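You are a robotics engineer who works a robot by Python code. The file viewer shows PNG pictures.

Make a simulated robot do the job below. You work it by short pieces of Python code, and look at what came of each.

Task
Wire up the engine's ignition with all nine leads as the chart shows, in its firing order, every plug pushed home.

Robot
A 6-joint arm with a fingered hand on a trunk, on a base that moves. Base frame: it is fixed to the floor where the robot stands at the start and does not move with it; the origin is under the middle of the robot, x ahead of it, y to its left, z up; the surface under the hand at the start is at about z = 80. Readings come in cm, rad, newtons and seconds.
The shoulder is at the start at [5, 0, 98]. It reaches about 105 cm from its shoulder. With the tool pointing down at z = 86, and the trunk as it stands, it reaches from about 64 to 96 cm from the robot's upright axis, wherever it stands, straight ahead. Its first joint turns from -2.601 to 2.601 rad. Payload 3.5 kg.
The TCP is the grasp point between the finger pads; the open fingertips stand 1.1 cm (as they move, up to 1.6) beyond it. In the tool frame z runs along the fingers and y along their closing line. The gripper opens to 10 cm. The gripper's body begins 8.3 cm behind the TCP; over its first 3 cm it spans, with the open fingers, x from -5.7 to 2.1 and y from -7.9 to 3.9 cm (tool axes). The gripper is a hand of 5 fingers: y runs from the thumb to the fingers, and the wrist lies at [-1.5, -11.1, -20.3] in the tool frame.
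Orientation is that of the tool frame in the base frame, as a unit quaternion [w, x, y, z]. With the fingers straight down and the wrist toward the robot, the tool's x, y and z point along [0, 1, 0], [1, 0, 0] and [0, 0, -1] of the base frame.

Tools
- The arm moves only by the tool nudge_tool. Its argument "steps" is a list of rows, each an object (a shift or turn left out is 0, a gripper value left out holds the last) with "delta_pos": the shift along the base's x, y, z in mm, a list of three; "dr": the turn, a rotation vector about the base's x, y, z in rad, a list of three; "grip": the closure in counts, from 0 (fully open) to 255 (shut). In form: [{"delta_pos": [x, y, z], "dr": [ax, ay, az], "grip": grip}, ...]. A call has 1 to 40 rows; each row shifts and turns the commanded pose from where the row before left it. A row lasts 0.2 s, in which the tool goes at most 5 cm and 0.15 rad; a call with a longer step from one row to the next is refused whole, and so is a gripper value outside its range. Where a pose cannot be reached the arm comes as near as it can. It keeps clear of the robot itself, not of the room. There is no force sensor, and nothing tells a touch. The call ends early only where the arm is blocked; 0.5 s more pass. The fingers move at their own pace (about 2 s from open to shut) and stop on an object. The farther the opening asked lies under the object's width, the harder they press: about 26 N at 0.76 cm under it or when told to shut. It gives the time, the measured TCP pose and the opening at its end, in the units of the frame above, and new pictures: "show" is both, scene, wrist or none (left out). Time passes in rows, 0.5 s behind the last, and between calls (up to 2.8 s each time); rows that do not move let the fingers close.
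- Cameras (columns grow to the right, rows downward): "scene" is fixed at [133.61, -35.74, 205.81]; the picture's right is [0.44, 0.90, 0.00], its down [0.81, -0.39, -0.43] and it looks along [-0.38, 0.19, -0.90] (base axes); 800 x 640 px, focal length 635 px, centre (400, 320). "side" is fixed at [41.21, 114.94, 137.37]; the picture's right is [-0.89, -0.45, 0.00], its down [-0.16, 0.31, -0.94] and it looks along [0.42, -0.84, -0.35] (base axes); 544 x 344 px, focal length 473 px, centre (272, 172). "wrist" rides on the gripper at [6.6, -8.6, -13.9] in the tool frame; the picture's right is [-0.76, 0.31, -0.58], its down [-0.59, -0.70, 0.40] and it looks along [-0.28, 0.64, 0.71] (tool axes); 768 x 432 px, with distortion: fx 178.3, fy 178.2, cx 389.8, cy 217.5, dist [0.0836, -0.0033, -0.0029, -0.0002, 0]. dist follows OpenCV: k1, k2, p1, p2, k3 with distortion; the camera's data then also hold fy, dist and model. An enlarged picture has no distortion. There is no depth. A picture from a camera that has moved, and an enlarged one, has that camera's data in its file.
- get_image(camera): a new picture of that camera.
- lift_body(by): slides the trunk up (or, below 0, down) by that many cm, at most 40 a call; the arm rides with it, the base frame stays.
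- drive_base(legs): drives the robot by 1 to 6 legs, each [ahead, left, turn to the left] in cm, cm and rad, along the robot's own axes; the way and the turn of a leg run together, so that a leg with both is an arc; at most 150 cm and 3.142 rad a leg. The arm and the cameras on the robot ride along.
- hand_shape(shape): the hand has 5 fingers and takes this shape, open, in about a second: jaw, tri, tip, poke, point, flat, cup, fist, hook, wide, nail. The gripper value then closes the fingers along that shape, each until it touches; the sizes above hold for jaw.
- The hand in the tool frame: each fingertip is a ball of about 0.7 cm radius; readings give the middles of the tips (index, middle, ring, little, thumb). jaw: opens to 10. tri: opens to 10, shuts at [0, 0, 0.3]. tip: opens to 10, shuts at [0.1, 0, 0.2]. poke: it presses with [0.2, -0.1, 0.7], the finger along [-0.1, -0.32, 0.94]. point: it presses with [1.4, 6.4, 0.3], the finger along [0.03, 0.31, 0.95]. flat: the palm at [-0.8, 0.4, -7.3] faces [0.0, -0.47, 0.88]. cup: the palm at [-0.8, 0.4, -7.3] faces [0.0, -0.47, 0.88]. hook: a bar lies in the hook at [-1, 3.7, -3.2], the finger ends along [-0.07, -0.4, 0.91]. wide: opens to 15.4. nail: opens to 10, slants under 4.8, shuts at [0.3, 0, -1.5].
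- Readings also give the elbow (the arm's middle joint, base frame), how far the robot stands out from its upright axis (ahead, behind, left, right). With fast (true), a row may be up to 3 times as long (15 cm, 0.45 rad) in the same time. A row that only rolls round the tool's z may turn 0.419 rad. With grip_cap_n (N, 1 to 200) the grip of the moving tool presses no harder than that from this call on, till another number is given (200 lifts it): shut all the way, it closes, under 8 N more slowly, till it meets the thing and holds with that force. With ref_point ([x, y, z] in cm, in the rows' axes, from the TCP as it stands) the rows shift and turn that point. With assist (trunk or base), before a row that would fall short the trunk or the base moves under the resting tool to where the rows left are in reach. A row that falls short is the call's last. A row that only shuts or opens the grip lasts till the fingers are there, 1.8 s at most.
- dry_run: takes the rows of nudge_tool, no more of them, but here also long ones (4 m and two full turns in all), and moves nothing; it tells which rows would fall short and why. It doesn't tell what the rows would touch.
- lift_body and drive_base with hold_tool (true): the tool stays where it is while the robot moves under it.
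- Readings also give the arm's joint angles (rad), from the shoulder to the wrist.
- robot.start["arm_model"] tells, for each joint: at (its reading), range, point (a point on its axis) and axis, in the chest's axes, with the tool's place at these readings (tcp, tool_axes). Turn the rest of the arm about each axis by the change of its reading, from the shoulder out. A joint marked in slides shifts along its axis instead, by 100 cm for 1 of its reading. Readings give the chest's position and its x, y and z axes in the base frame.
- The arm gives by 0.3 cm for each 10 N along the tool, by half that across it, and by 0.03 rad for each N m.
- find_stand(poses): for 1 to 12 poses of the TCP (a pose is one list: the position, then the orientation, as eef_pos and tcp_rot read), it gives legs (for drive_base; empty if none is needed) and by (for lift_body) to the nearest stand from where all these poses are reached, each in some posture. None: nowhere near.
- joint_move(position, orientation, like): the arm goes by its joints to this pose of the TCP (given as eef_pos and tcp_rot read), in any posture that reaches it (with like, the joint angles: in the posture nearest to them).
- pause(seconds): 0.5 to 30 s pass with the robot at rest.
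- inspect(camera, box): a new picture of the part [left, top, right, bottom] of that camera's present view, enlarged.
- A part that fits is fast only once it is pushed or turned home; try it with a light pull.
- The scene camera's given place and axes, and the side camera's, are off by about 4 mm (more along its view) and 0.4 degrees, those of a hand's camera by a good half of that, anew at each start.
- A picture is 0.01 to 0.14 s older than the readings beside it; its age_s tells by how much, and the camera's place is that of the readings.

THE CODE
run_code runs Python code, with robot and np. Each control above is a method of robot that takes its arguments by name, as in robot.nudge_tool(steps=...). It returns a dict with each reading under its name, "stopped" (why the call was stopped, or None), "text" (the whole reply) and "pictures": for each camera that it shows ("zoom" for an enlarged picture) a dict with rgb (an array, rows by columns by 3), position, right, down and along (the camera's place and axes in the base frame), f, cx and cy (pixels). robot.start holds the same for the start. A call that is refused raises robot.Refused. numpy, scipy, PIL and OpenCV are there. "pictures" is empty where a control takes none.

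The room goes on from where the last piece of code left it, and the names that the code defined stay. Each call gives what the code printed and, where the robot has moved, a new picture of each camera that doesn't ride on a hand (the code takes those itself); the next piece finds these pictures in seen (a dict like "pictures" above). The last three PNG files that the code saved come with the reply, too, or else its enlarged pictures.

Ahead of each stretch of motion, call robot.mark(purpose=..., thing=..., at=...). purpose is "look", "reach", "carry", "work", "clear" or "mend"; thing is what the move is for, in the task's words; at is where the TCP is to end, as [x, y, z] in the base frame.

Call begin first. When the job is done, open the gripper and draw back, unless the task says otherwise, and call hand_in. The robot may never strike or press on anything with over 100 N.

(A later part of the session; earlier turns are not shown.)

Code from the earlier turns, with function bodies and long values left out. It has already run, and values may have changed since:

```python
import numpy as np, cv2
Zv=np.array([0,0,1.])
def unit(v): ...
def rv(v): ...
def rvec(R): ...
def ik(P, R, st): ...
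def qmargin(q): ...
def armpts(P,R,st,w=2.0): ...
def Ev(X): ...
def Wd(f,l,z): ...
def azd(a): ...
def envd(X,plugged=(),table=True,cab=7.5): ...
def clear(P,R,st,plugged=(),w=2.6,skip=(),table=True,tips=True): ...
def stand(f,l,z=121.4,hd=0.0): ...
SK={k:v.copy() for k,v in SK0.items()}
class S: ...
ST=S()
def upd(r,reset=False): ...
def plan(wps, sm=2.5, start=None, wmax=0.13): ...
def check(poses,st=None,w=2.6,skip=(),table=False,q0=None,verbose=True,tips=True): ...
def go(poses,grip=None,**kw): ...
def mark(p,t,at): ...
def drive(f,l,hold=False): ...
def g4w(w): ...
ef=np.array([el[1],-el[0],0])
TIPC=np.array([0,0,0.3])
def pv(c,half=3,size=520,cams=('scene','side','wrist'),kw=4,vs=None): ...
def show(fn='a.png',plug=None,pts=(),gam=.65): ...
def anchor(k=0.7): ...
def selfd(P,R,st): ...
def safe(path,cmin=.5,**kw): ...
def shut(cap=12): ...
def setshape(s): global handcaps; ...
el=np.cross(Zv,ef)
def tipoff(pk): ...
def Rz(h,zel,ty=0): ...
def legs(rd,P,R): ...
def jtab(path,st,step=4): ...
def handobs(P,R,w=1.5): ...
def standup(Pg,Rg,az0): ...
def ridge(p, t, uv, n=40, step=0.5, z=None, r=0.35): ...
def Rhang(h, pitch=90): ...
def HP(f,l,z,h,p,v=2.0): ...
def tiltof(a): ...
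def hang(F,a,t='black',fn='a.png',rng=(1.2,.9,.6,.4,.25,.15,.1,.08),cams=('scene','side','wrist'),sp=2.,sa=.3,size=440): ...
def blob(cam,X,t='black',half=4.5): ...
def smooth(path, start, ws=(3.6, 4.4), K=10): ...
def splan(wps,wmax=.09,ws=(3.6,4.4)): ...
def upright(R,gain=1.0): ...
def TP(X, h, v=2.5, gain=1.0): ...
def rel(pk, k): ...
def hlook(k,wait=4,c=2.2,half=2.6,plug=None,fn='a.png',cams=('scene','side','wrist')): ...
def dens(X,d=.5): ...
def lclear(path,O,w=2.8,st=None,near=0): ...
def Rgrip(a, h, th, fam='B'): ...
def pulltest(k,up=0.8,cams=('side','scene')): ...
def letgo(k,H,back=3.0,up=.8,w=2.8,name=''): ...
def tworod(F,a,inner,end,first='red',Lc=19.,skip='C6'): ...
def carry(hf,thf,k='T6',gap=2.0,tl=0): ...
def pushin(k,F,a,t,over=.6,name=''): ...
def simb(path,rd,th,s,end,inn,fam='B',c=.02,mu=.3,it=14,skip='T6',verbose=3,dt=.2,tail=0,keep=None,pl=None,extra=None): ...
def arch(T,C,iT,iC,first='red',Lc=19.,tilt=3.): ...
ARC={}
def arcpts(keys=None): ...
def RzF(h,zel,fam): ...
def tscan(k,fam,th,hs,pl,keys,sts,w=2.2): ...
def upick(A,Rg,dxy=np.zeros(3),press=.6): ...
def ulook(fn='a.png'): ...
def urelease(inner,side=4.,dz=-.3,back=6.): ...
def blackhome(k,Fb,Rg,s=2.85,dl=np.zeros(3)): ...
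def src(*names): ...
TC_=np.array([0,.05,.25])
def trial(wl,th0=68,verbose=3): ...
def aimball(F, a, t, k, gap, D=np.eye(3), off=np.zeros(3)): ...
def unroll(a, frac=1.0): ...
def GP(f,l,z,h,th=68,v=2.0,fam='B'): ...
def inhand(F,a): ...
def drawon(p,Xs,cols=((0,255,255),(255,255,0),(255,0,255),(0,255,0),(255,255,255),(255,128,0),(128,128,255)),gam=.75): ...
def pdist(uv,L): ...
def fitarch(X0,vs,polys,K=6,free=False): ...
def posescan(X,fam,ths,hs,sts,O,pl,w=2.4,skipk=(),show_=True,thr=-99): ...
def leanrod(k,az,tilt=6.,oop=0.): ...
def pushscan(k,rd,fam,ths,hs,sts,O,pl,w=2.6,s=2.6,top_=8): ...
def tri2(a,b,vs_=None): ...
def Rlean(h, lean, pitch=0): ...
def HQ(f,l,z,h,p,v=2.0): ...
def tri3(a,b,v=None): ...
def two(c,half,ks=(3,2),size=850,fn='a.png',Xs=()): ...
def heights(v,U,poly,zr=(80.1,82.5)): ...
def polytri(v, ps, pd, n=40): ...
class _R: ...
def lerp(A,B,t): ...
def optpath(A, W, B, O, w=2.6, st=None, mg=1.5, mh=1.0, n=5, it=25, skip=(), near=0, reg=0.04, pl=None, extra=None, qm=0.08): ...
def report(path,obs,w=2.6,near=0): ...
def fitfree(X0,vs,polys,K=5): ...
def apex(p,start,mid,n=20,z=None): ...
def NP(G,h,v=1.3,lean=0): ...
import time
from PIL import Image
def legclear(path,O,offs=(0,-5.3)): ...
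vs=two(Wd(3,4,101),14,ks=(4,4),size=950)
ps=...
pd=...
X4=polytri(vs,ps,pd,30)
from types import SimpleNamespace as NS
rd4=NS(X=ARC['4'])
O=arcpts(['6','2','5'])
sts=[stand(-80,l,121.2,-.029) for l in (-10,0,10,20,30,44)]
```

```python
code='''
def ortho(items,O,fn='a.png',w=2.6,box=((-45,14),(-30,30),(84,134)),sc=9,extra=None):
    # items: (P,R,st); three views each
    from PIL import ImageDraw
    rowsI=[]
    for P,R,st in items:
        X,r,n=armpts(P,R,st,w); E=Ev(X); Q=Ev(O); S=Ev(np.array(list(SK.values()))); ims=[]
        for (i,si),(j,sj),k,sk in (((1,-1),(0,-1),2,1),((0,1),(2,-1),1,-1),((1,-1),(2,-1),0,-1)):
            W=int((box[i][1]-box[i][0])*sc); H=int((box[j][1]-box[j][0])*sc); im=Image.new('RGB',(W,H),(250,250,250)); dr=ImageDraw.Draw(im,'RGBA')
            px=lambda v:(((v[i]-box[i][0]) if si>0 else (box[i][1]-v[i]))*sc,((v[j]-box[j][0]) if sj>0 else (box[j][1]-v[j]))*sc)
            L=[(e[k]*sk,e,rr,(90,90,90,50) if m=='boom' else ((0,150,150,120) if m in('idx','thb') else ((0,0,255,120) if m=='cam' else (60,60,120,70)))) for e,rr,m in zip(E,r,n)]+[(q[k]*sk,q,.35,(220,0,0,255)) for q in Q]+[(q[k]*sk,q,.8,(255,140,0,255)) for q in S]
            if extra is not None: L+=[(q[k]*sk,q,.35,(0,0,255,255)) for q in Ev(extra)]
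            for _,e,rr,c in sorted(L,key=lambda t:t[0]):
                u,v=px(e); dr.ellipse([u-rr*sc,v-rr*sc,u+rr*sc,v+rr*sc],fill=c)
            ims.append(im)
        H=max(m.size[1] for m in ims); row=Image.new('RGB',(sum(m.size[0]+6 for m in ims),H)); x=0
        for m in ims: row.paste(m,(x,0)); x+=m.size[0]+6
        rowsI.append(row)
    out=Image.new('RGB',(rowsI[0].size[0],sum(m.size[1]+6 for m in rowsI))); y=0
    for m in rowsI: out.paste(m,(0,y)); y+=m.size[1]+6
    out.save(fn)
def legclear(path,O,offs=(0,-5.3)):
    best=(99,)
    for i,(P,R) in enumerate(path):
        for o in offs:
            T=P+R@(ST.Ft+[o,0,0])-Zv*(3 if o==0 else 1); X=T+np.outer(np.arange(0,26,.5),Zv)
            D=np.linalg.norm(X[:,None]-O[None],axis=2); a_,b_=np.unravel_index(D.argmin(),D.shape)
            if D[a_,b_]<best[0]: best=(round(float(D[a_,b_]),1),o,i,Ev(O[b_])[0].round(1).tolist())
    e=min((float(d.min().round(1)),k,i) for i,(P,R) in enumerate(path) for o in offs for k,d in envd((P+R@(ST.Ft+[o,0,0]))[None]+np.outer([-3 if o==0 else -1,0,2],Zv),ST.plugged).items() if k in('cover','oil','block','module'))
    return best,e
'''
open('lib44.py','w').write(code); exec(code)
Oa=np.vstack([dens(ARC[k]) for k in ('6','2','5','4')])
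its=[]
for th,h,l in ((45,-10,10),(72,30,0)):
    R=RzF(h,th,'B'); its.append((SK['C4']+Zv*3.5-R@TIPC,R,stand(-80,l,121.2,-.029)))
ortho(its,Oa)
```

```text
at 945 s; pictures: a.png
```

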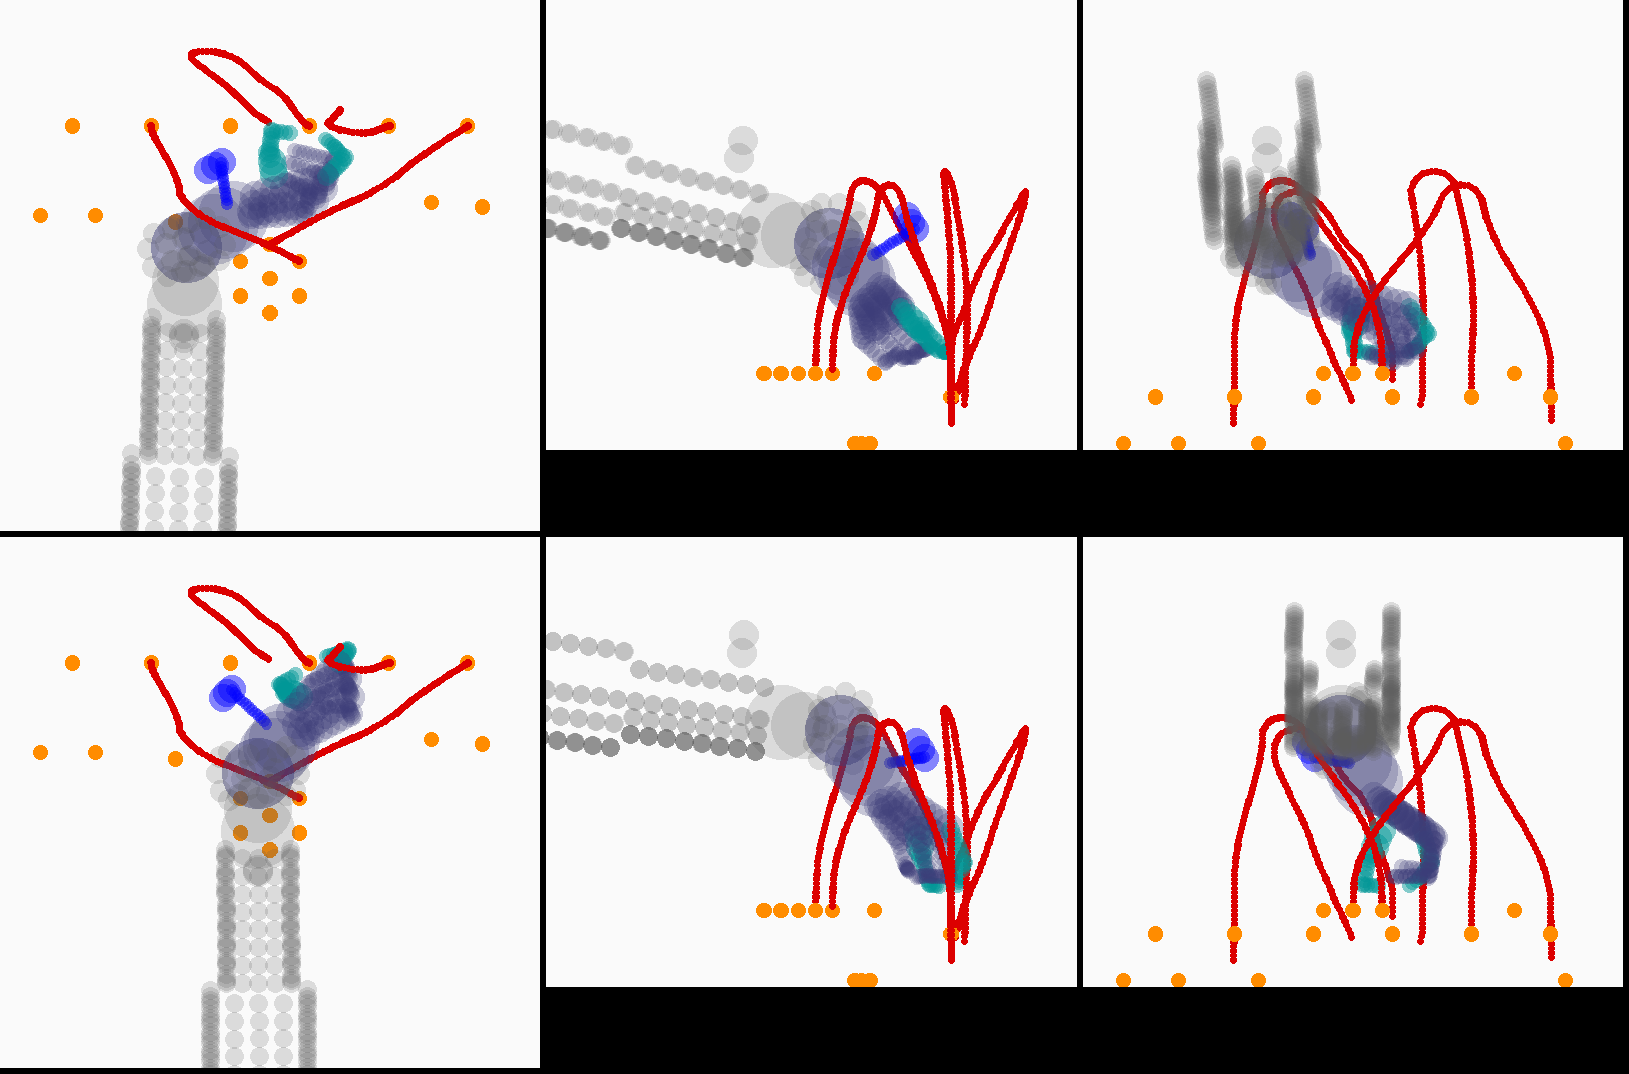

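```python
OB={k:arcpts([k]) for k in ('2','6','5')}; OB['4']=dens(ARC['4'][4:-1])
for th in (64,70,76):
  for h in (15,22,28,34,40,46):
    R=RzF(h,th,'B'); ps=[(SK['C4']+Zv*z-R@TIPC,R) for z in (4.4,2.45)]; best=None
    for l in (-16,-10,-4,2,8):
        st=stand(-80,l,121.2,-.029); m=min(max(qmargin(x) for x in ik(P,R,st)) for P,R in ps)
        if m<.05 or selfd(*ps[1],st)<0: continue
        c={k:lclear(ps,O_,2.2,st)[:2] for k,O_ in OB.items()}; e=clear(*ps[1],st,ST.plugged,w=2.2,skip=('sC4',))
        sc=min(c['2'][0],c['6'][0],e[0])
        if best is None or sc>best[0]+.05: best=(sc,l,c,e,round(m,2))
    print(th,h,best)
```

```text
64 15 (-2.9, -16, {'2': (-2.9, 'wrs'), '6': (0.3, 'fln'), '5': (0.7, 'idx'), '4': (2.9, 'thb')}, (2.07, 'pT6', 'fln'), np.float64(0.74))
64 22 (-2.3, -16, {'2': (-2.3, 'fln'), '6': (-0.9, 'fln'), '5': (0.4, 'idx'), '4': (3.3, 'thb')}, (1.91, 'pT6', 'fln'), np.float64(0.74))
64 28 (-1.8, -16, {'2': (-1.6, 'fln'), '6': (-1.8, 'fln'), '5': (-0.0, 'idx'), '4': (3.4, 'thb')}, (1.55, 'cover', 'idx'), np.float64(0.73))
64 34 (-2.7, -16, {'2': (-0.6, 'fln'), '6': (-2.7, 'fln'), '5': (-0.4, 'idx'), '4': (3.5, 'thb')}, (1.12, 'cover', 'idx'), np.float64(0.72))
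64 40 (-3.5, -16, {'2': (0.1, 'boom'), '6': (-3.5, 'fln'), '5': (-0.7, 'idx'), '4': (3.5, 'thb')}, (0.71, 'cover', 'idx'), np.float64(0.69))
64 46 (-4.0, -16, {'2': (1.2, 'boom'), '6': (-4.0, 'fln'), '5': (-1.0, 'idx'), '4': (3.6, 'idx')}, (0.34, 'cover', 'idx'), np.float64(0.67))
70 15 (-3.6, -16, {'2': (-3.6, 'wrs'), '6': (1.3, 'plm'), '5': (0.5, 'idx'), '4': (2.7, 'thb')}, (2.07, 'cover', 'idx'), np.float64(0.68))
70 22 (-2.4, -16, {'2': (-2.4, 'wrs'), '6': (0.4, 'fln'), '5': (0.0, 'idx'), '4': (3.1, 'plm')}, (1.65, 'cover', 'idx'), np.float64(0.75))
70 28 (-1.2, -4, {'2': (-1.2, 'wrs'), '6': (-0.4, 'fln'), '5': (-0.3, 'idx'), '4': (3.1, 'plm')}, (1.24, 'cover', 'idx'), np.float64(0.75))
70 34 (-1.3, -16, {'2': (-1.3, 'boom'), '6': (-1.3, 'fln'), '5': (-0.7, 'idx'), '4': (3.0, 'plm')}, (0.85, 'cover', 'idx'), np.float64(0.75))
70 40 (-2.1, -16, {'2': (-0.7, 'boom'), '6': (-2.1, 'fln'), '5': (-1.0, 'idx'), '4': (3.0, 'plm')}, (0.49, 'cover', 'idx'), np.float64(0.75))
70 46 (-2.8, -16, {'2': (0.5, 'boom'), '6': (-2.8, 'fln'), '5': (-1.1, 'idx'), '4': (2.9, 'plm')}, (0.18, 'cover', 'idx'), np.float64(0.74))
76 15 (-2.1, -16, {'2': (-2.1, 'wrs'), '6': (2.2, 'plm'), '5': (0.1, 'idx'), '4': (2.3, 'thb')}, (1.76, 'cover', 'idx'), np.float64(0.59))
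76 22 (-2.3, -16, {'2': (-2.3, 'wrs'), '6': (1.8, 'fln'), '5': (-0.3, 'idx'), '4': (2.4, 'plm')}, (1.3, 'cover', 'idx'), np.float64(0.65))
76 28 (-1.7, -16, {'2': (-1.7, 'wrs'), '6': (1.0, 'fln'), '5': (-0.7, 'idx'), '4': (2.4, 'plm')}, (0.92, 'cover', 'idx'), np.float64(0.7))
76 34 (-1.1, -4, {'2': (-1.1, 'boom'), '6': (0.2, 'fln'), '5': (-1.0, 'idx'), '4': (2.3, 'plm')}, (0.58, 'cover', 'idx'), np.float64(0.76))
76 40 (-0.8, -10, {'2': (-0.8, 'boom'), '6': (-0.6, 'fln'), '5': (-1.3, 'idx'), '4': (2.3, 'plm')}, (0.27, 'cover', 'idx'), np.float64(0.76))
76 46 (-1.3, -16, {'2': (0.0, 'boom'), '6': (-1.3, 'fln'), '5': (-1.0, 'plm'), '4': (2.2, 'plm')}, (0.02, 'cover', 'idx'), np.float64(0.76))
at 945 s; pictures: none, as the robot has not moved
```

```python
setshape('tip')
st2=stand(-80,-4,121.2,-.029); Rf=RzF(28,70,'B'); Pf=SK['C4']+Zv*4.4-Rf@TIPC
print([q.round(2) for q in ik(Pf,Rf,st2)])
Ph=Wd(-1,0,124.5)
for R in (ST.Rc,rv(rvec(Rf@ST.Rc.T)*.5)@ST.Rc,Rf):
    print([[q[3:].round(2).tolist() for q in ik(Ph,R,s) if q[5]<0] for s in (ST.st,stand(-80,20,121.2,-.029),st2)], lclear([(Ph,R)],Oa,3,st2))
H=azd(28)
for o1,o2,dl in ((4,2,0),(3,2,0),(5,3,0),(5,3,1),(6,3,1),(4,3,1.5),(3,2,1.5)):
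    wp=[(Pf-H*o1+el*dl+Zv*22,Rf,2),(Pf-H*o1+el*dl+Zv*10,Rf,2),(Pf-H*o2+el*dl*.3+Zv*3,Rf,1.5),(Pf,Rf,1)]
    path=plan(wp[1:],start=(wp[0][0],Rf)); print(o1,o2,dl,{k:lclear(path,O_,2.6,st2)[:3] for k,O_ in OB.items()})
```

```text
[array([ 0.14,  1.44,  0.  ,  0.15, -0.57, -0.94,  1.49]), array([ 0.14,  1.44,  0.  ,  0.15,  2.57,  0.94, -1.65])]
[[[0.24, 0.69, -1.14, 2.25]], [[0.12, 0.46, -1.0, 2.57]], [[0.08, 0.06, -0.91, 3.07]]] (8.1, 'plm', 0, [-10.6, 6.6, 113.6])
[[[0.28, 0.31, -1.29, 1.43]], [[0.17, 0.13, -1.26, 1.74]], [[0.14, -0.11, -1.28, 2.14]]] (9.0, 'mid', 0, [-0.4, -7.8, 114.7])
[[[0.28, -0.07, -1.15, 0.64]], [[0.19, -0.29, -1.24, 0.96]], [[0.18, -0.5, -1.38, 1.3]]] (10.2, 'idx', 0, [-0.4, -7.8, 114.7])
4 2 0 {'2': (-1.3, 'boom', 15), '6': (-1.6, 'plm', 6), '5': (0.2, 'idx', 16), '4': (3.1, 'idx', 16)}
3 2 0 {'2': (-1.3, 'boom', 15), '6': (-1.7, 'plm', 10), '5': (0.2, 'idx', 16), '4': (3.1, 'idx', 16)}
5 3 0 {'2': (-1.3, 'boom', 16), '6': (-1.7, 'plm', 10), '5': (0.2, 'idx', 17), '4': (3.1, 'idx', 17)}
5 3 1 {'2': (-1.2, 'boom', 17), '6': (-1.8, 'plm', 9), '5': (0.2, 'idx', 17), '4': (3.1, 'idx', 17)}
6 3 1 {'2': (-1.2, 'boom', 17), '6': (-1.5, 'plm', 7), '5': (0.2, 'idx', 17), '4': (3.1, 'idx', 17)}
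4 3 1.5 {'2': (-1.2, 'boom', 17), '6': (-1.5, 'plm', 12), '5': (0.2, 'idx', 17), '4': (3.1, 'idx', 17)}
3 2 1.5 {'2': (-1.2, 'boom', 16), '6': (-1.4, 'plm', 7), '5': (0.2, 'idx', 16), '4': (3.1, 'idx', 16)}
at 945 s; pictures: none, as the robot has not moved
```

```python
code='''
from scipy.spatial import cKDTree
def layerpath(Xf,hf,thf,fam,st,OB,dzs,w=2.6,wt=None,df=np.arange(-6,4.1,1),dl=np.arange(-4,6.1,1),dhs=(-12,0,12),dths=(0,8),goal=.8,lam=.03,skip=()):
    # best way down, layer by layer (dynamic programming); Xf: where the pinch ends
    T={k:cKDTree(O) for k,O in OB.items()}; wt=wt or {}; S=[(a,b,c,d) for a in df for b in dl for c in dhs for d in dths]; Sx=np.array(S,float)*[1,1,1/8,1/8]
    Rs={(c,d):RzF(hf+c,thf+d,fam) for c in dhs for d in dths}; cost=[]
    for dz in dzs:
        cs=[]
        base={cd:armpts(Xf+Zv*dz-R@TIPC,R,st,w) for cd,R in Rs.items()}
        for a,b,c,d in S:
            X,r,n=base[(c,d)]; X=X+ef*a+el*b; e=0
            for k,t in T.items(): e+=wt.get(k,1)*max(0,goal-(t.query(X)[0]-r-.35).min())**2
            cs.append(e)
        cost.append(np.array(cs))
    Dm=((Sx[:,None]-Sx[None])**2).sum(2); V=lam*4/dzs[0]*(Sx**2).sum(1)*3+cost[0]; back=[]
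    for i in range(1,len(dzs)):
        M=V[None]+lam*4/(dzs[i]-dzs[i-1])*Dm*3; back.append(M.argmin(1)); V=M.min(1)+cost[i]
    j=V.argmin(); seq=[j]
    for b in back[::-1]: j=b[j]; seq.append(j)
    return [(dz,)+tuple(float(x) for x in S[j])+(round(float(c[j]),2),) for dz,j,c in zip(dzs[::-1],seq,cost[::-1])]
'''
open('lib45.py','w').write(code); exec(code)
t0=time.time(); Xf=SK['C4']+Zv*4.4
L=layerpath(Xf,28,70,'B',st2,OB,[2,4,6,8,10,12,14,16,18,20,23],wt={'4':3,'5':2}); print(time.time()-t0)
for x in L: print(x)
```

```text
19.82368493080139
(23, -2.0, 3.0, 12.0, 8.0, 0.0)
(20, -2.0, 3.0, 12.0, 8.0, 0.0)
(18, -2.0, 3.0, 12.0, 8.0, 0.0)
(16, -2.0, 3.0, 12.0, 8.0, 0.0)
(14, -2.0, 3.0, 12.0, 8.0, 0.0)
(12, -2.0, 3.0, 12.0, 8.0, 0.0)
(10, -2.0, 3.0, 12.0, 8.0, 0.0)
(8, -2.0, 3.0, 12.0, 8.0, 0.0)
(6, -2.0, 2.0, 12.0, 8.0, 0.0)
(4, -2.0, 2.0, 12.0, 8.0, 0.04)
(2, -1.0, 2.0, 12.0, 0.0, 0.65)
at 945 s; pictures: none, as the robot has not moved
```

```python
OB['4']=dens(ARC['4'][1:-1])
def LP(dz,a,b,h,th,v): R=RzF(h,th,'B'); return (Xf+Zv*dz+ef*a+el*b-R@TIPC,R,v)
top_=LP(27,-1,3.5,40,78,2)
wp2=[LP(12,-2,3,40,78,2.6),LP(7.5,-2.5,2.6,40,78,1.8),LP(4.5,-3,.8,37,77,1.3),LP(2.3,-2.3,-.7,32,74,1.0),LP(.8,-1.3,-.7,28,70,.8),LP(0.3,-.5,-.27,28,70,.6)]
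p2=plan(wp2,start=top_[:2],sm=2); print({k:lclear(p2,O_,2.8,st2) for k,O_ in OB.items()})
check(p2,st=st2,w=2.8,q0=ik(*top_[:2],st2)[0],skip=('sC4',))
p1=plan([(ST.Pc+Zv*4.5+ef*.5,None,1.8),(top_[0]+Zv*1,rv(rvec(top_[1]@ST.Rc.T)*.5)@ST.Rc,2),top_],sm=2.5)
print(lclear(p1,Oa,3),safe(p1,1,w=3))
for l in (44,30,15,0,-4): s=stand(-80,l,121.2,-.029); print(ik(*top_[:2],s)[0].round(2),lclear([top_[:2]],Oa,3,s))
```

```text
{'2': (-1.0, 'boom', 19, [-11.8, 3.6, 109.2]), '6': (-1.3, 'plm', 14, [-9.6, -6.5, 106.5]), '5': (0.5, 'idx', 19, [1.8, -7.8, 98.1]), '4': (1.1, 'idx', 19, [-0.0, -4.4, 94.9])}
rows 20 clear (1.71, 'cover', 'idx', 19) qmargin (np.float64(0.541), 0, array([ 0.1 ,  1.87,  0.  ,  0.18, -0.43, -1.35,  1.04])) jump 0.05 qend [ 0.14  1.45  0.    0.14 -0.57 -0.95  1.49]
rows 23 clear (13.68, 'pT6', 'plm', 0) qmargin (np.float64(0.137), 16, array([ 0.84,  1.83,  0.  ,  0.3 ,  0.17, -1.28,  0.85])) jump 0.11 qend [ 0.79  1.83  0.    0.29 -0.02 -1.16  0.36]
   self 5.34
(1.2, 'plm', 0, [-10.9, 5.9, 113.1]) True
[ 0.79  1.83  0.    0.29 -0.01 -1.16  0.36] (7.4, 'idx', 0, [-0.4, -7.8, 114.7])
[ 0.62  1.86  0.    0.23 -0.13 -1.19  0.54] (7.4, 'idx', 0, [-0.4, -7.8, 114.7])
[ 0.4   1.87  0.    0.19 -0.27 -1.25  0.75] (7.4, 'idx', 0, [-0.4, -7.8, 114.7])
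[ 0.16  1.88  0.    0.18 -0.4  -1.33  0.97] (7.4, 'idx', 0, [-0.4, -7.8, 114.7])
[ 0.1   1.88  0.    0.18 -0.43 -1.35  1.03] (7.4, 'idx', 0, [-0.4, -7.8, 114.7])
at 945 s; pictures: scene, side
```

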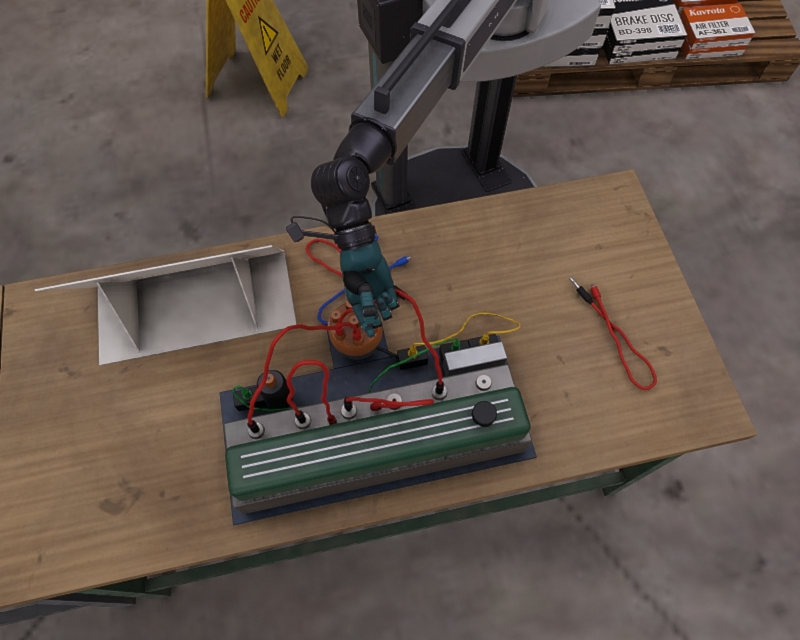

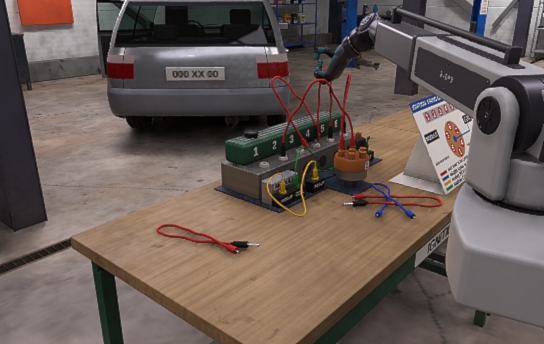

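```python
mark('reach','black plug in cylinder 4',Pf)
go(p1)
upd(robot.hand_shape(shape='tip'))
drive(-80,-4,hold=True); anchor()
```

```text
t 950.1 P [ 97.73 -26.11 121.57] E [ -0.93   -0.911 121.57 ] err [ 0.122 -0.015 -0.028] rerr [ 0.001 -0.004  0.001] w 2.98 stopped None
   q [ 0.785  1.833  0.     0.293 -0.016 -1.157  0.367] stand [-79.908  43.755 121.01 ] -0.029 idx [ 0.19  2.27 -1.36] thb [ 0.25 -2.33 -1.47]
t 961.0 P [ 98.04 -26.12 121.6 ] E [ -0.627  -0.848 121.6  ] err [0. 0. 0.] rerr [0. 0. 0.] w 10.0 stopped None
   q [ 0.096  1.878  0.     0.182 -0.433 -1.354  1.035] stand [-79.827  -3.581 121.08 ] -0.032 idx [-0.03  5.43 -0.07] thb [ 0.   -5.84  0.26]
anchor: cam-tcp [0.111 0.157 0.037] Pc [ 98.079 -26.065 121.613]
at 961 s; pictures: scene, side
```

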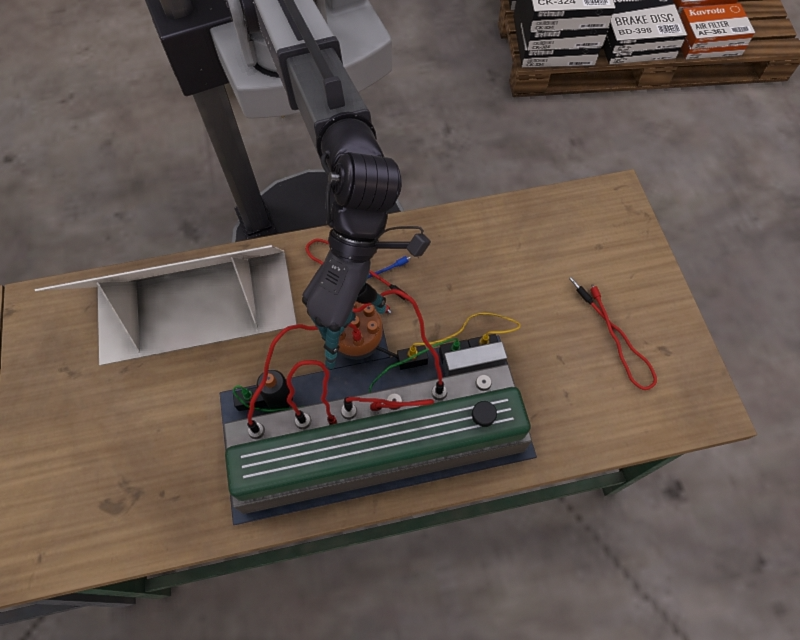

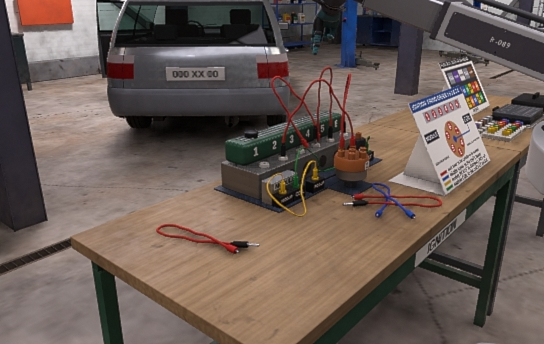

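```python
pv(SK['C4']+Zv*3.3,4.2,size=560,kw=6); 
F,a=SK['C4']+Zv*1.95+el*.1,unit(-Zv-azd(70)*.05)
show('a.png',plug=(F,a,'black'))
```

```text
at 961 s; pictures: a.png
```

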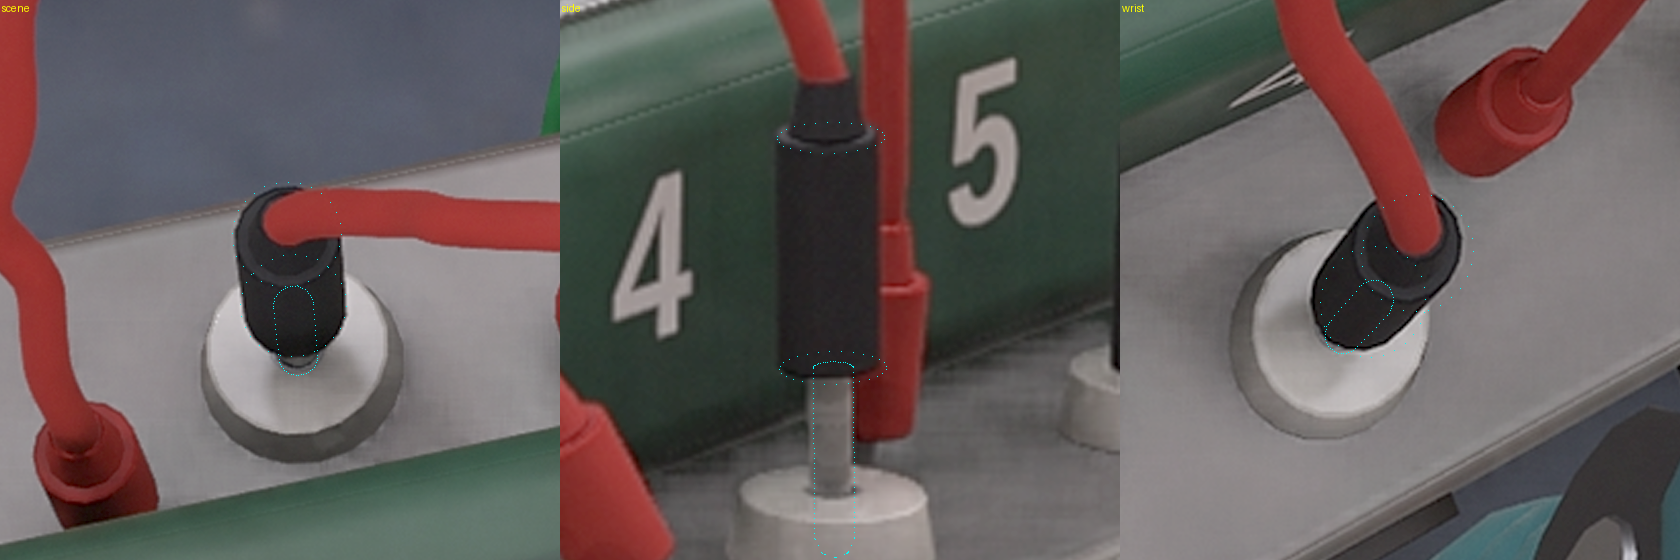

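```python
F=SK['C4']+Zv*1.98+ef*.07+el*.12; a=unit(-Zv-azd(65)*.05); Xf=F-a*2.45
Rf=Rgrip(a,28,70); 
wp2=[LP(23,-1.3,3.4,40,78,.75),LP(12,-2,3,40,78,2.6),LP(7.5,-2.5,2.6,40,78,1.8),LP(4.5,-3,.8,37,77,1.3),LP(2.3,-2.3,-.7,32,74,1.0),LP(.8,-1.3,-.7,28,71,.8),(Xf-azd(28)*.5+Zv*.2-Rf@TC_,Rf,.6)]
p2=plan(wp2,sm=2); print({k:lclear(p2,O_,2.8) for k,O_ in OB.items()})
if safe(p2,.5,w=2.8,skip=('sC4',)):
    go(p2,grip={0:g4w(2.8)}); upd(robot.pause(seconds=.5))
    pv(SK['C4']+Zv*3.8,4.2,size=560,kw=6); show('a.png',plug=(F,a,'black'),pts=[ST.Pc+ST.Rc@ST.tips[0],ST.Pc+ST.Rc@ST.tips[4]])
```

```text
{'2': (-1.2, 'boom', 21, [-11.7, 3.8, 109.6]), '6': (-1.1, 'plm', 18, [-9.8, -6.2, 106.1]), '5': (0.4, 'idx', 23, [1.8, -7.8, 98.1]), '4': (0.8, 'idx', 23, [-0.0, -4.4, 94.9])}
rows 24 clear (1.54, 'cover', 'idx', 23) qmargin (np.float64(0.533), 0, array([ 0.1 ,  1.88,  0.  ,  0.18, -0.43, -1.35,  1.03])) jump 0.05 qend [ 0.13  1.45  0.    0.15 -0.61 -0.98  1.49]
   self 6.48
t 966.7 P [ 97.41 -29.69  94.82] E [-0.404 -4.466 94.82 ] err [-0.007 -0.093  0.052] rerr [ 0.001 -0.001  0.   ] w 2.55 stopped None
   q [ 0.126  1.447  0.     0.148 -0.611 -0.976  1.487] stand [-79.834  -3.593 121.08 ] -0.032 idx [0.02 2.09 0.47] thb [ 0.03 -2.23  0.22]
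at 967 s; pictures: scene, side, a.png
```

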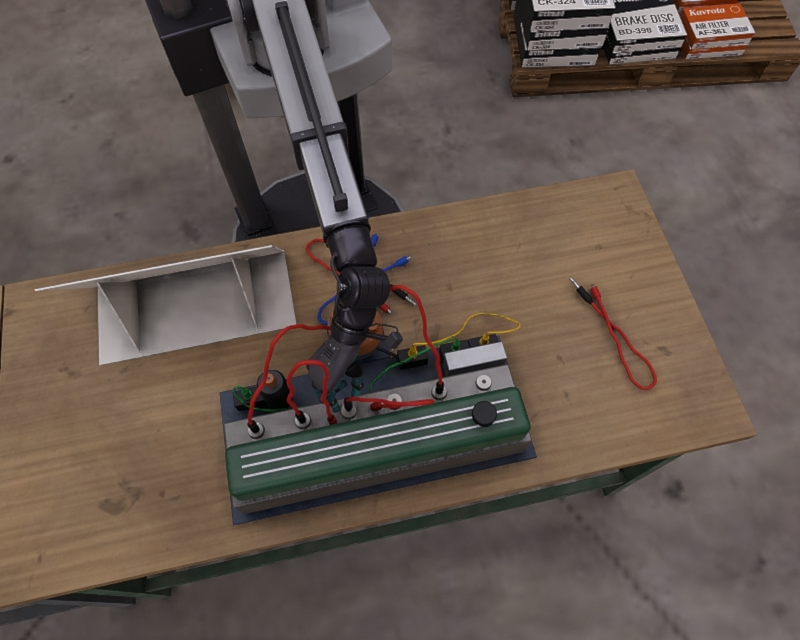

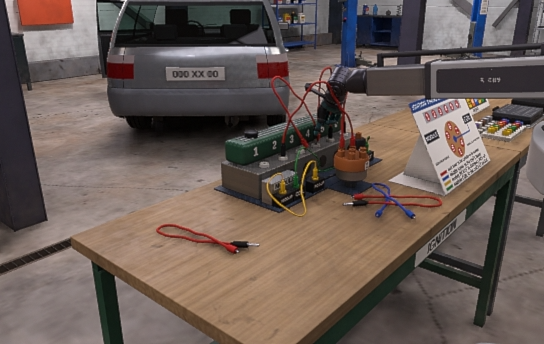

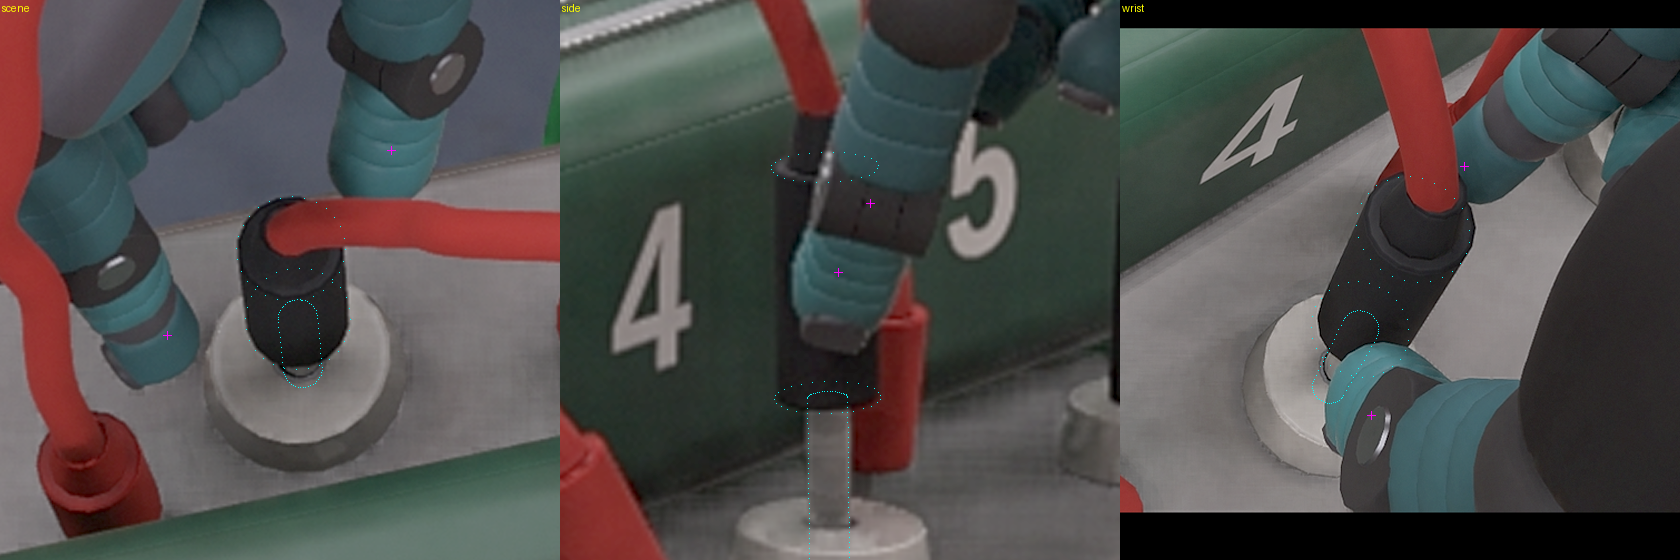

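```python
off=tipoff({4:[(380,152),(843,283)],0:[(152,338),(1477,163)]}); print(off@ef,off@el,off[2])
off=np.array([off[0],off[1],0])*.9
Pg=Xf-Rf@TC_-off
go(plan([(Pg,Rf,.4)],sm=1.5))
pv(SK['C4']+Zv*4.2,3.2,size=560,kw=6); show('a.png',plug=(F,a,'black'))
```

```text
4 [0.04, 0.04] [-0.071 -0.142 -0.191]
0 [0.02, 0.02] [-0.103 -0.229 -0.06 ]
-0.0412725967926663 -0.20042444159950917 -0.12564930530622576
t 968.2 P [ 98.06 -29.41  94.53] E [ 0.163 -4.042 94.53 ] err [ 0.081 -0.105 -0.038] rerr [0.    0.001 0.   ] w 2.55 stopped None
   q [ 0.119  1.445  0.     0.155 -0.614 -0.979  1.494] stand [-79.834  -3.593 121.08 ] -0.032 idx [0.02 2.09 0.47] thb [ 0.03 -2.23  0.22]
at 968 s; pictures: scene, side, a.png
```

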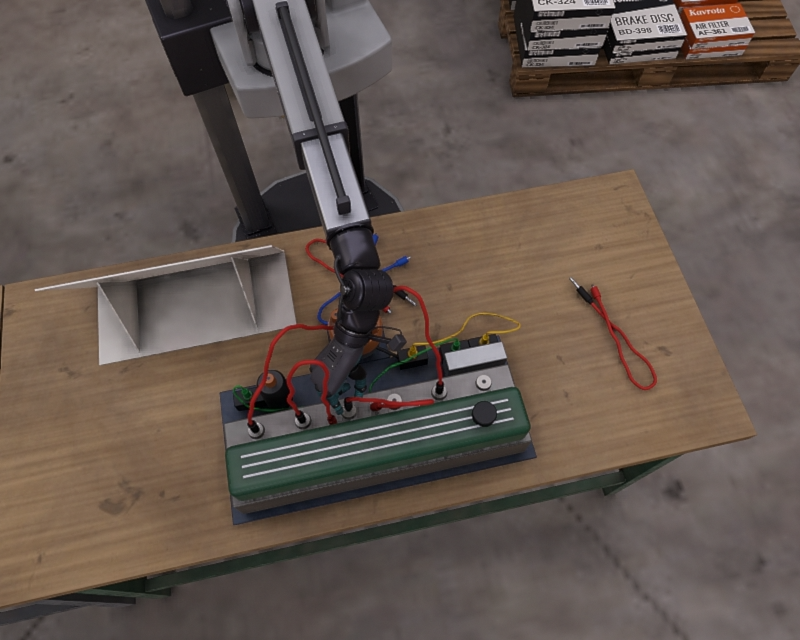

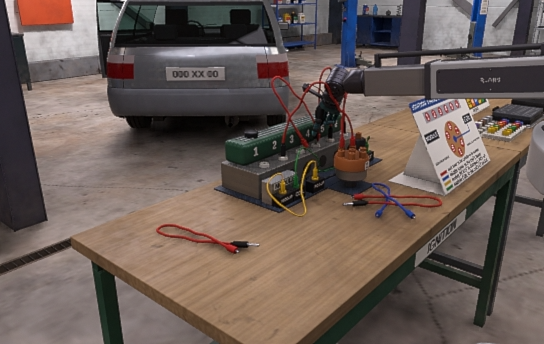

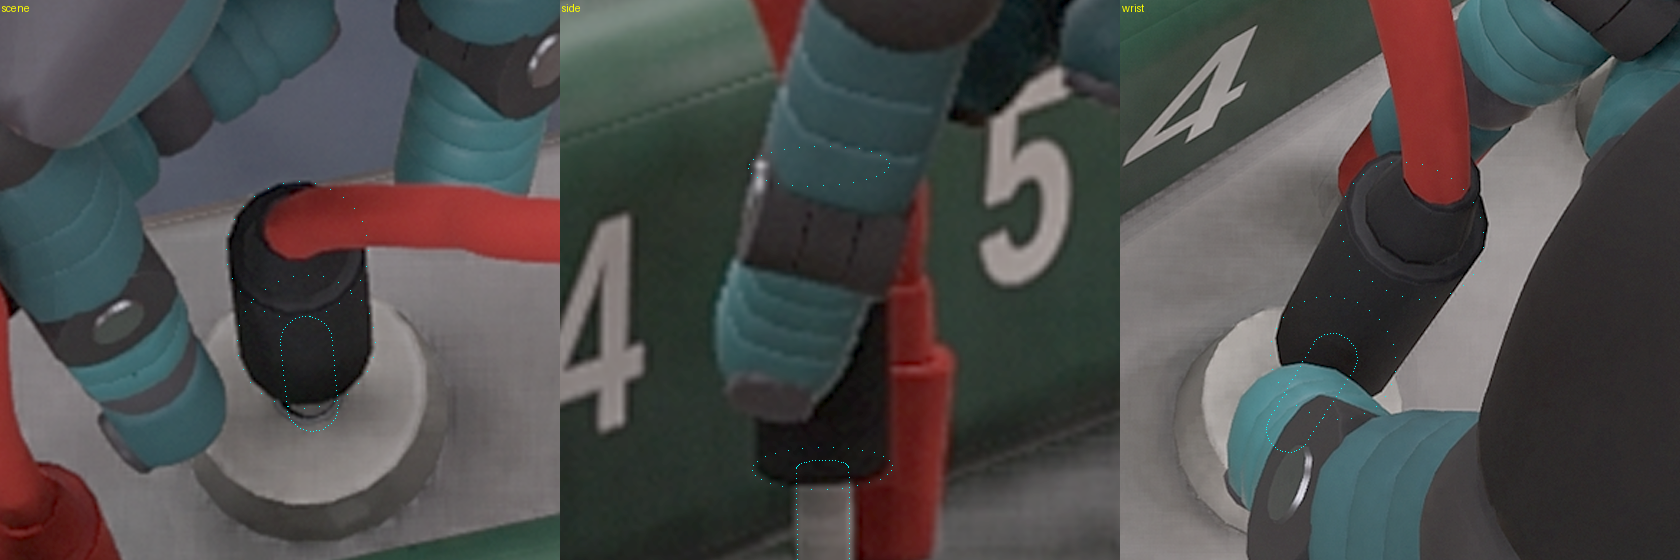

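```python
shut(10); shut(200)
pv(SK['C4']+Zv*3.2,3.6,size=560,kw=6); show('a.png',plug=(F,a,'black'))
```

```text
t 969.9 P [ 98.05 -29.4   94.54] E [ 0.151 -4.035 94.54 ] err [ 0.071 -0.095 -0.028] rerr [0.    0.001 0.   ] w 1.25 stopped None
   q [ 0.119  1.445  0.     0.155 -0.613 -0.977  1.494] stand [-79.837  -3.583 121.08 ] -0.032 idx [0.07 1.64 0.36] thb [-0.02 -1.01  0.19]
t 971.2 P [ 98.05 -29.38  94.51] E [ 0.146 -4.015 94.51 ] err [ 0.071 -0.075 -0.058] rerr [0.    0.001 0.   ] w 1.69 stopped None
   q [ 0.119  1.445  0.     0.155 -0.613 -0.977  1.494] stand [-79.827  -3.581 121.08 ] -0.032 idx [0.23 1.49 0.28] thb [-0.01 -0.78  0.17]
at 971 s; pictures: scene, side, a.png
```

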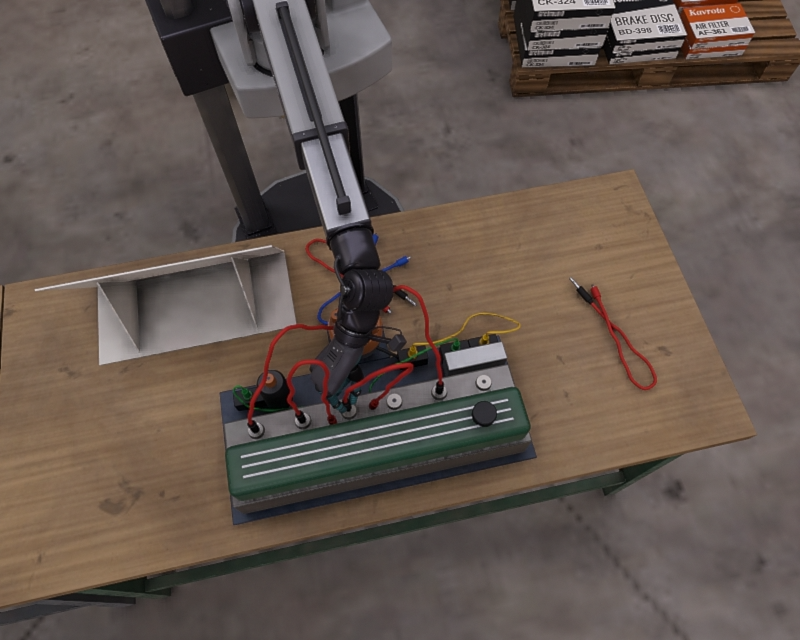

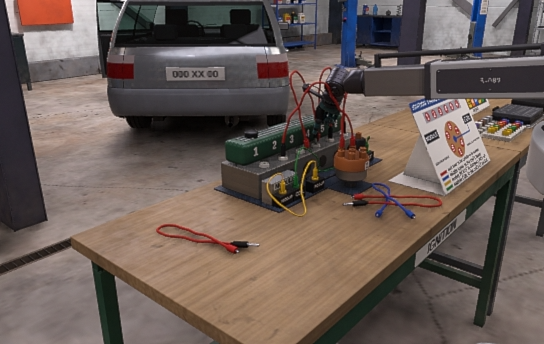

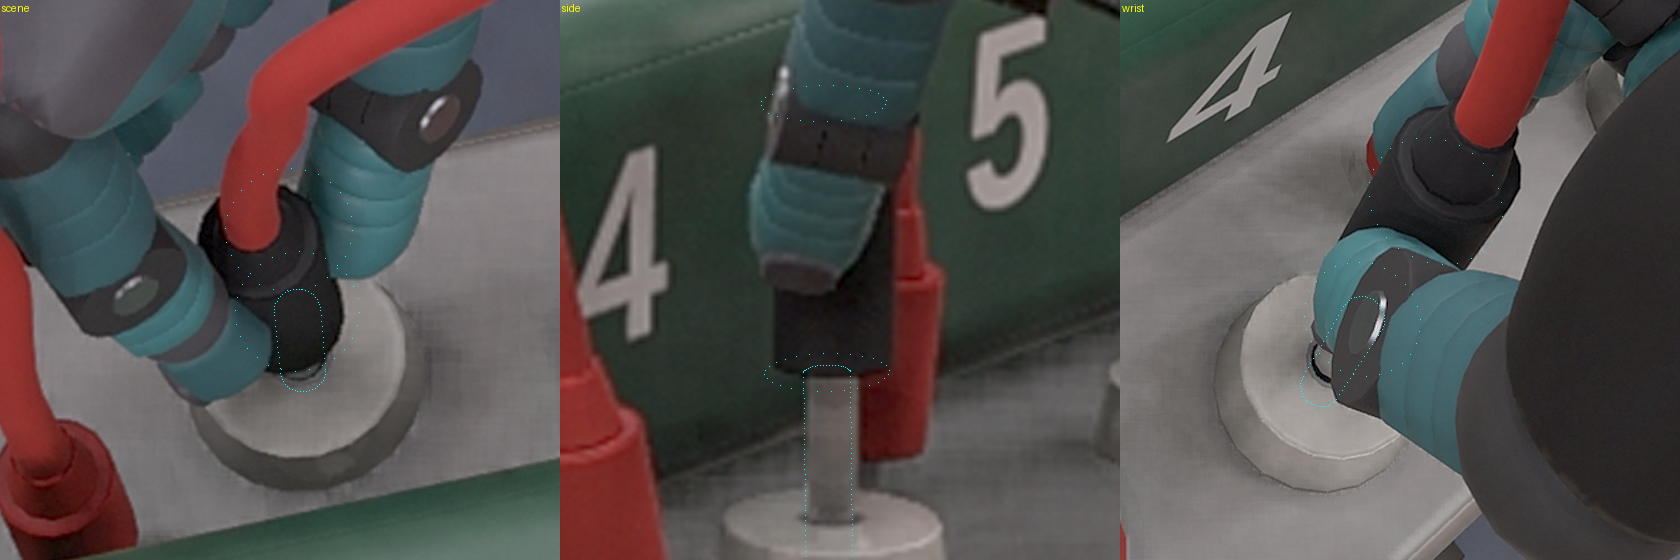

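```python
Pn=ST.Pc-Zv*(1.98+.7)-ef*.04; mark('work','black plug into cylinder 4',Pn)
go(plan([(Pn,None,.4)],sm=1.5))
pv(SK['C4']+Zv*1.6,3.0,size=560,kw=6); show('a.png')
```

```text
t 973.3 P [ 97.86 -29.3   92.5 ] E [-0.057 -3.982 92.5  ] err [-0.08  -0.004  0.612] rerr [-0.005 -0.004  0.001] w 1.62 stopped None
   q [ 0.117  1.41   0.     0.157 -0.634 -0.948  1.524] stand [-79.973  -3.616 121.14 ] -0.032 idx [0.03 1.45 0.32] thb [ 0.16 -0.82  0.21]
at 973 s; pictures: scene, side, a.png
```

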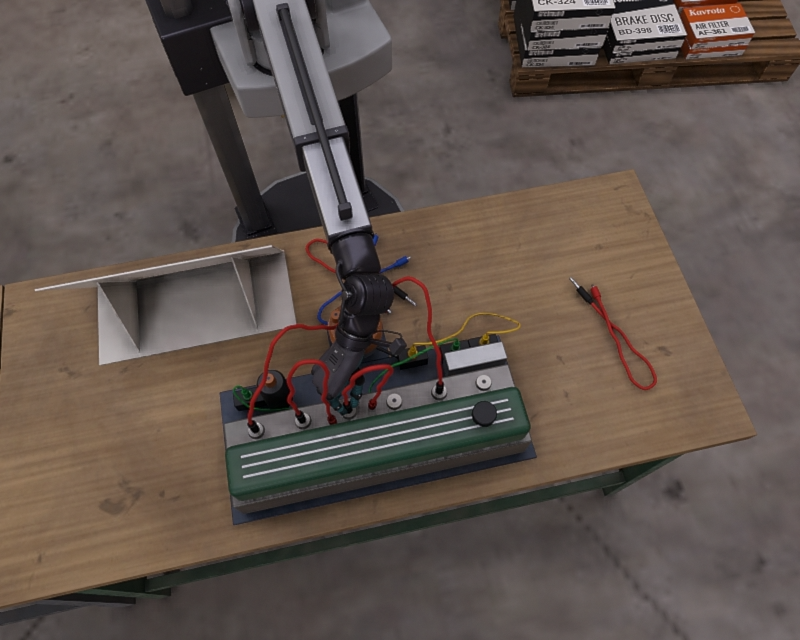

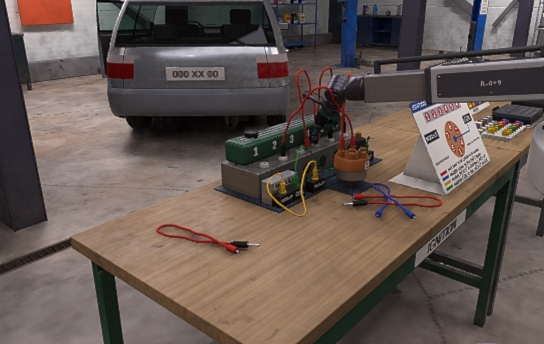

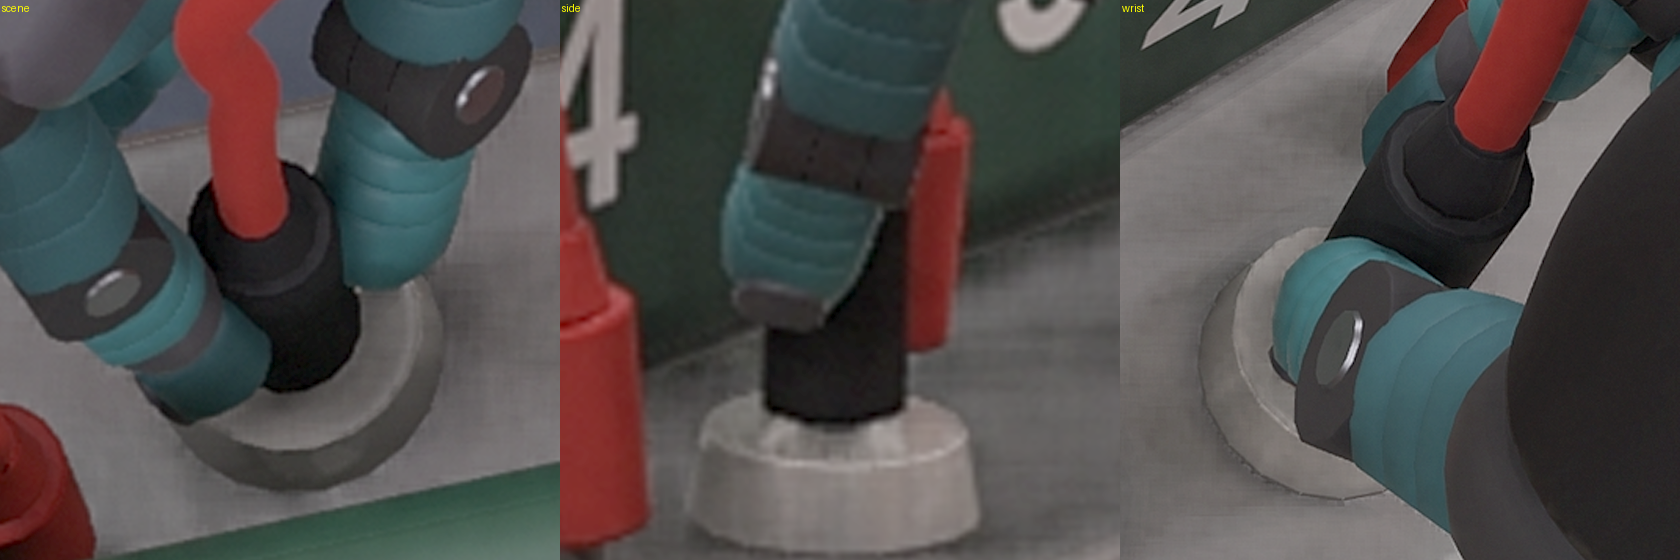

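```python
show('a.png',plug=(SK['C4']+Zv*.25,-Zv,'black'))
```

```text
at 973 s; pictures: a.png
```

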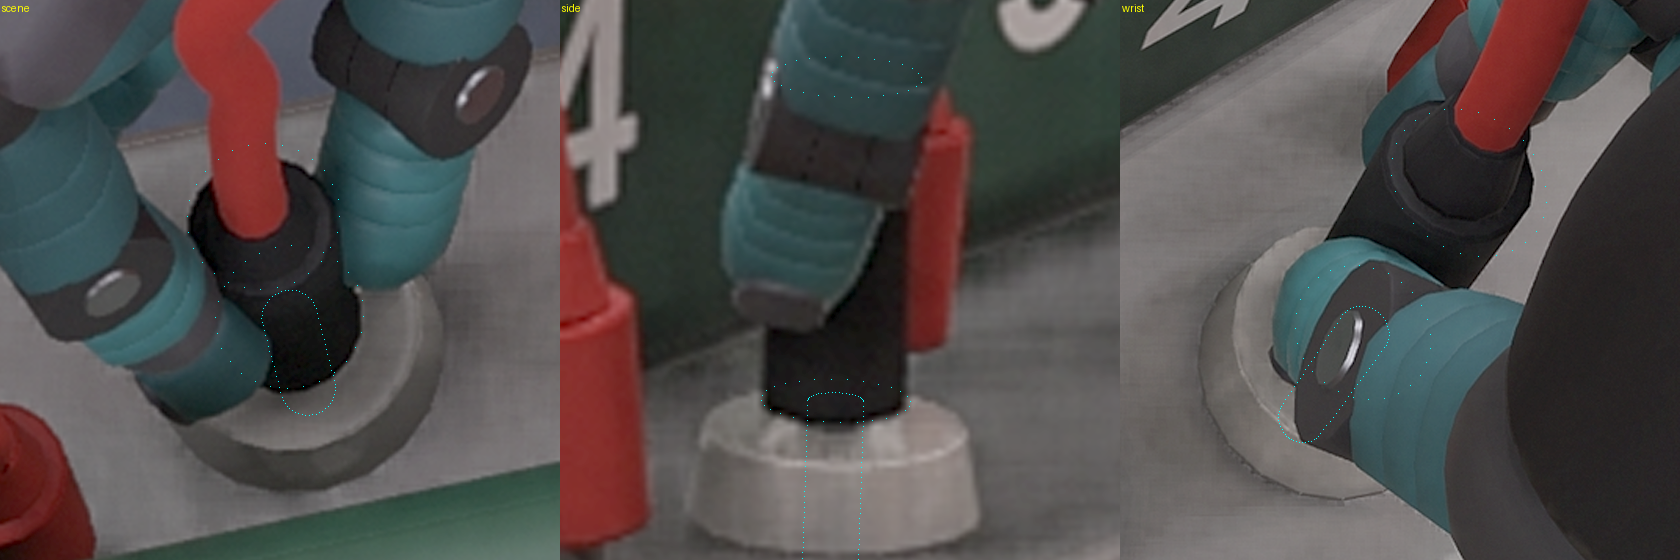

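```python
go(plan([(ST.Pc+azd(132)*.22-Zv*.15,None,.15)],sm=1))
pv(SK['C4']+Zv*1.6,3.0,size=560,kw=6); show('a.png',plug=(SK['C4'],-Zv,'black'))
```

```text
t 974.1 P [ 97.88 -29.25  92.26] E [-0.05  -3.929 92.26 ] err [ 0.044 -0.147  0.522] rerr [-0.005 -0.008  0.003] w 1.62 stopped None
   q [ 0.117  1.407  0.     0.155 -0.635 -0.944  1.527] stand [-79.917  -3.633 121.14 ] -0.032 idx [0.03 1.45 0.32] thb [ 0.16 -0.82  0.21]
at 974 s; pictures: scene, side, a.png
```

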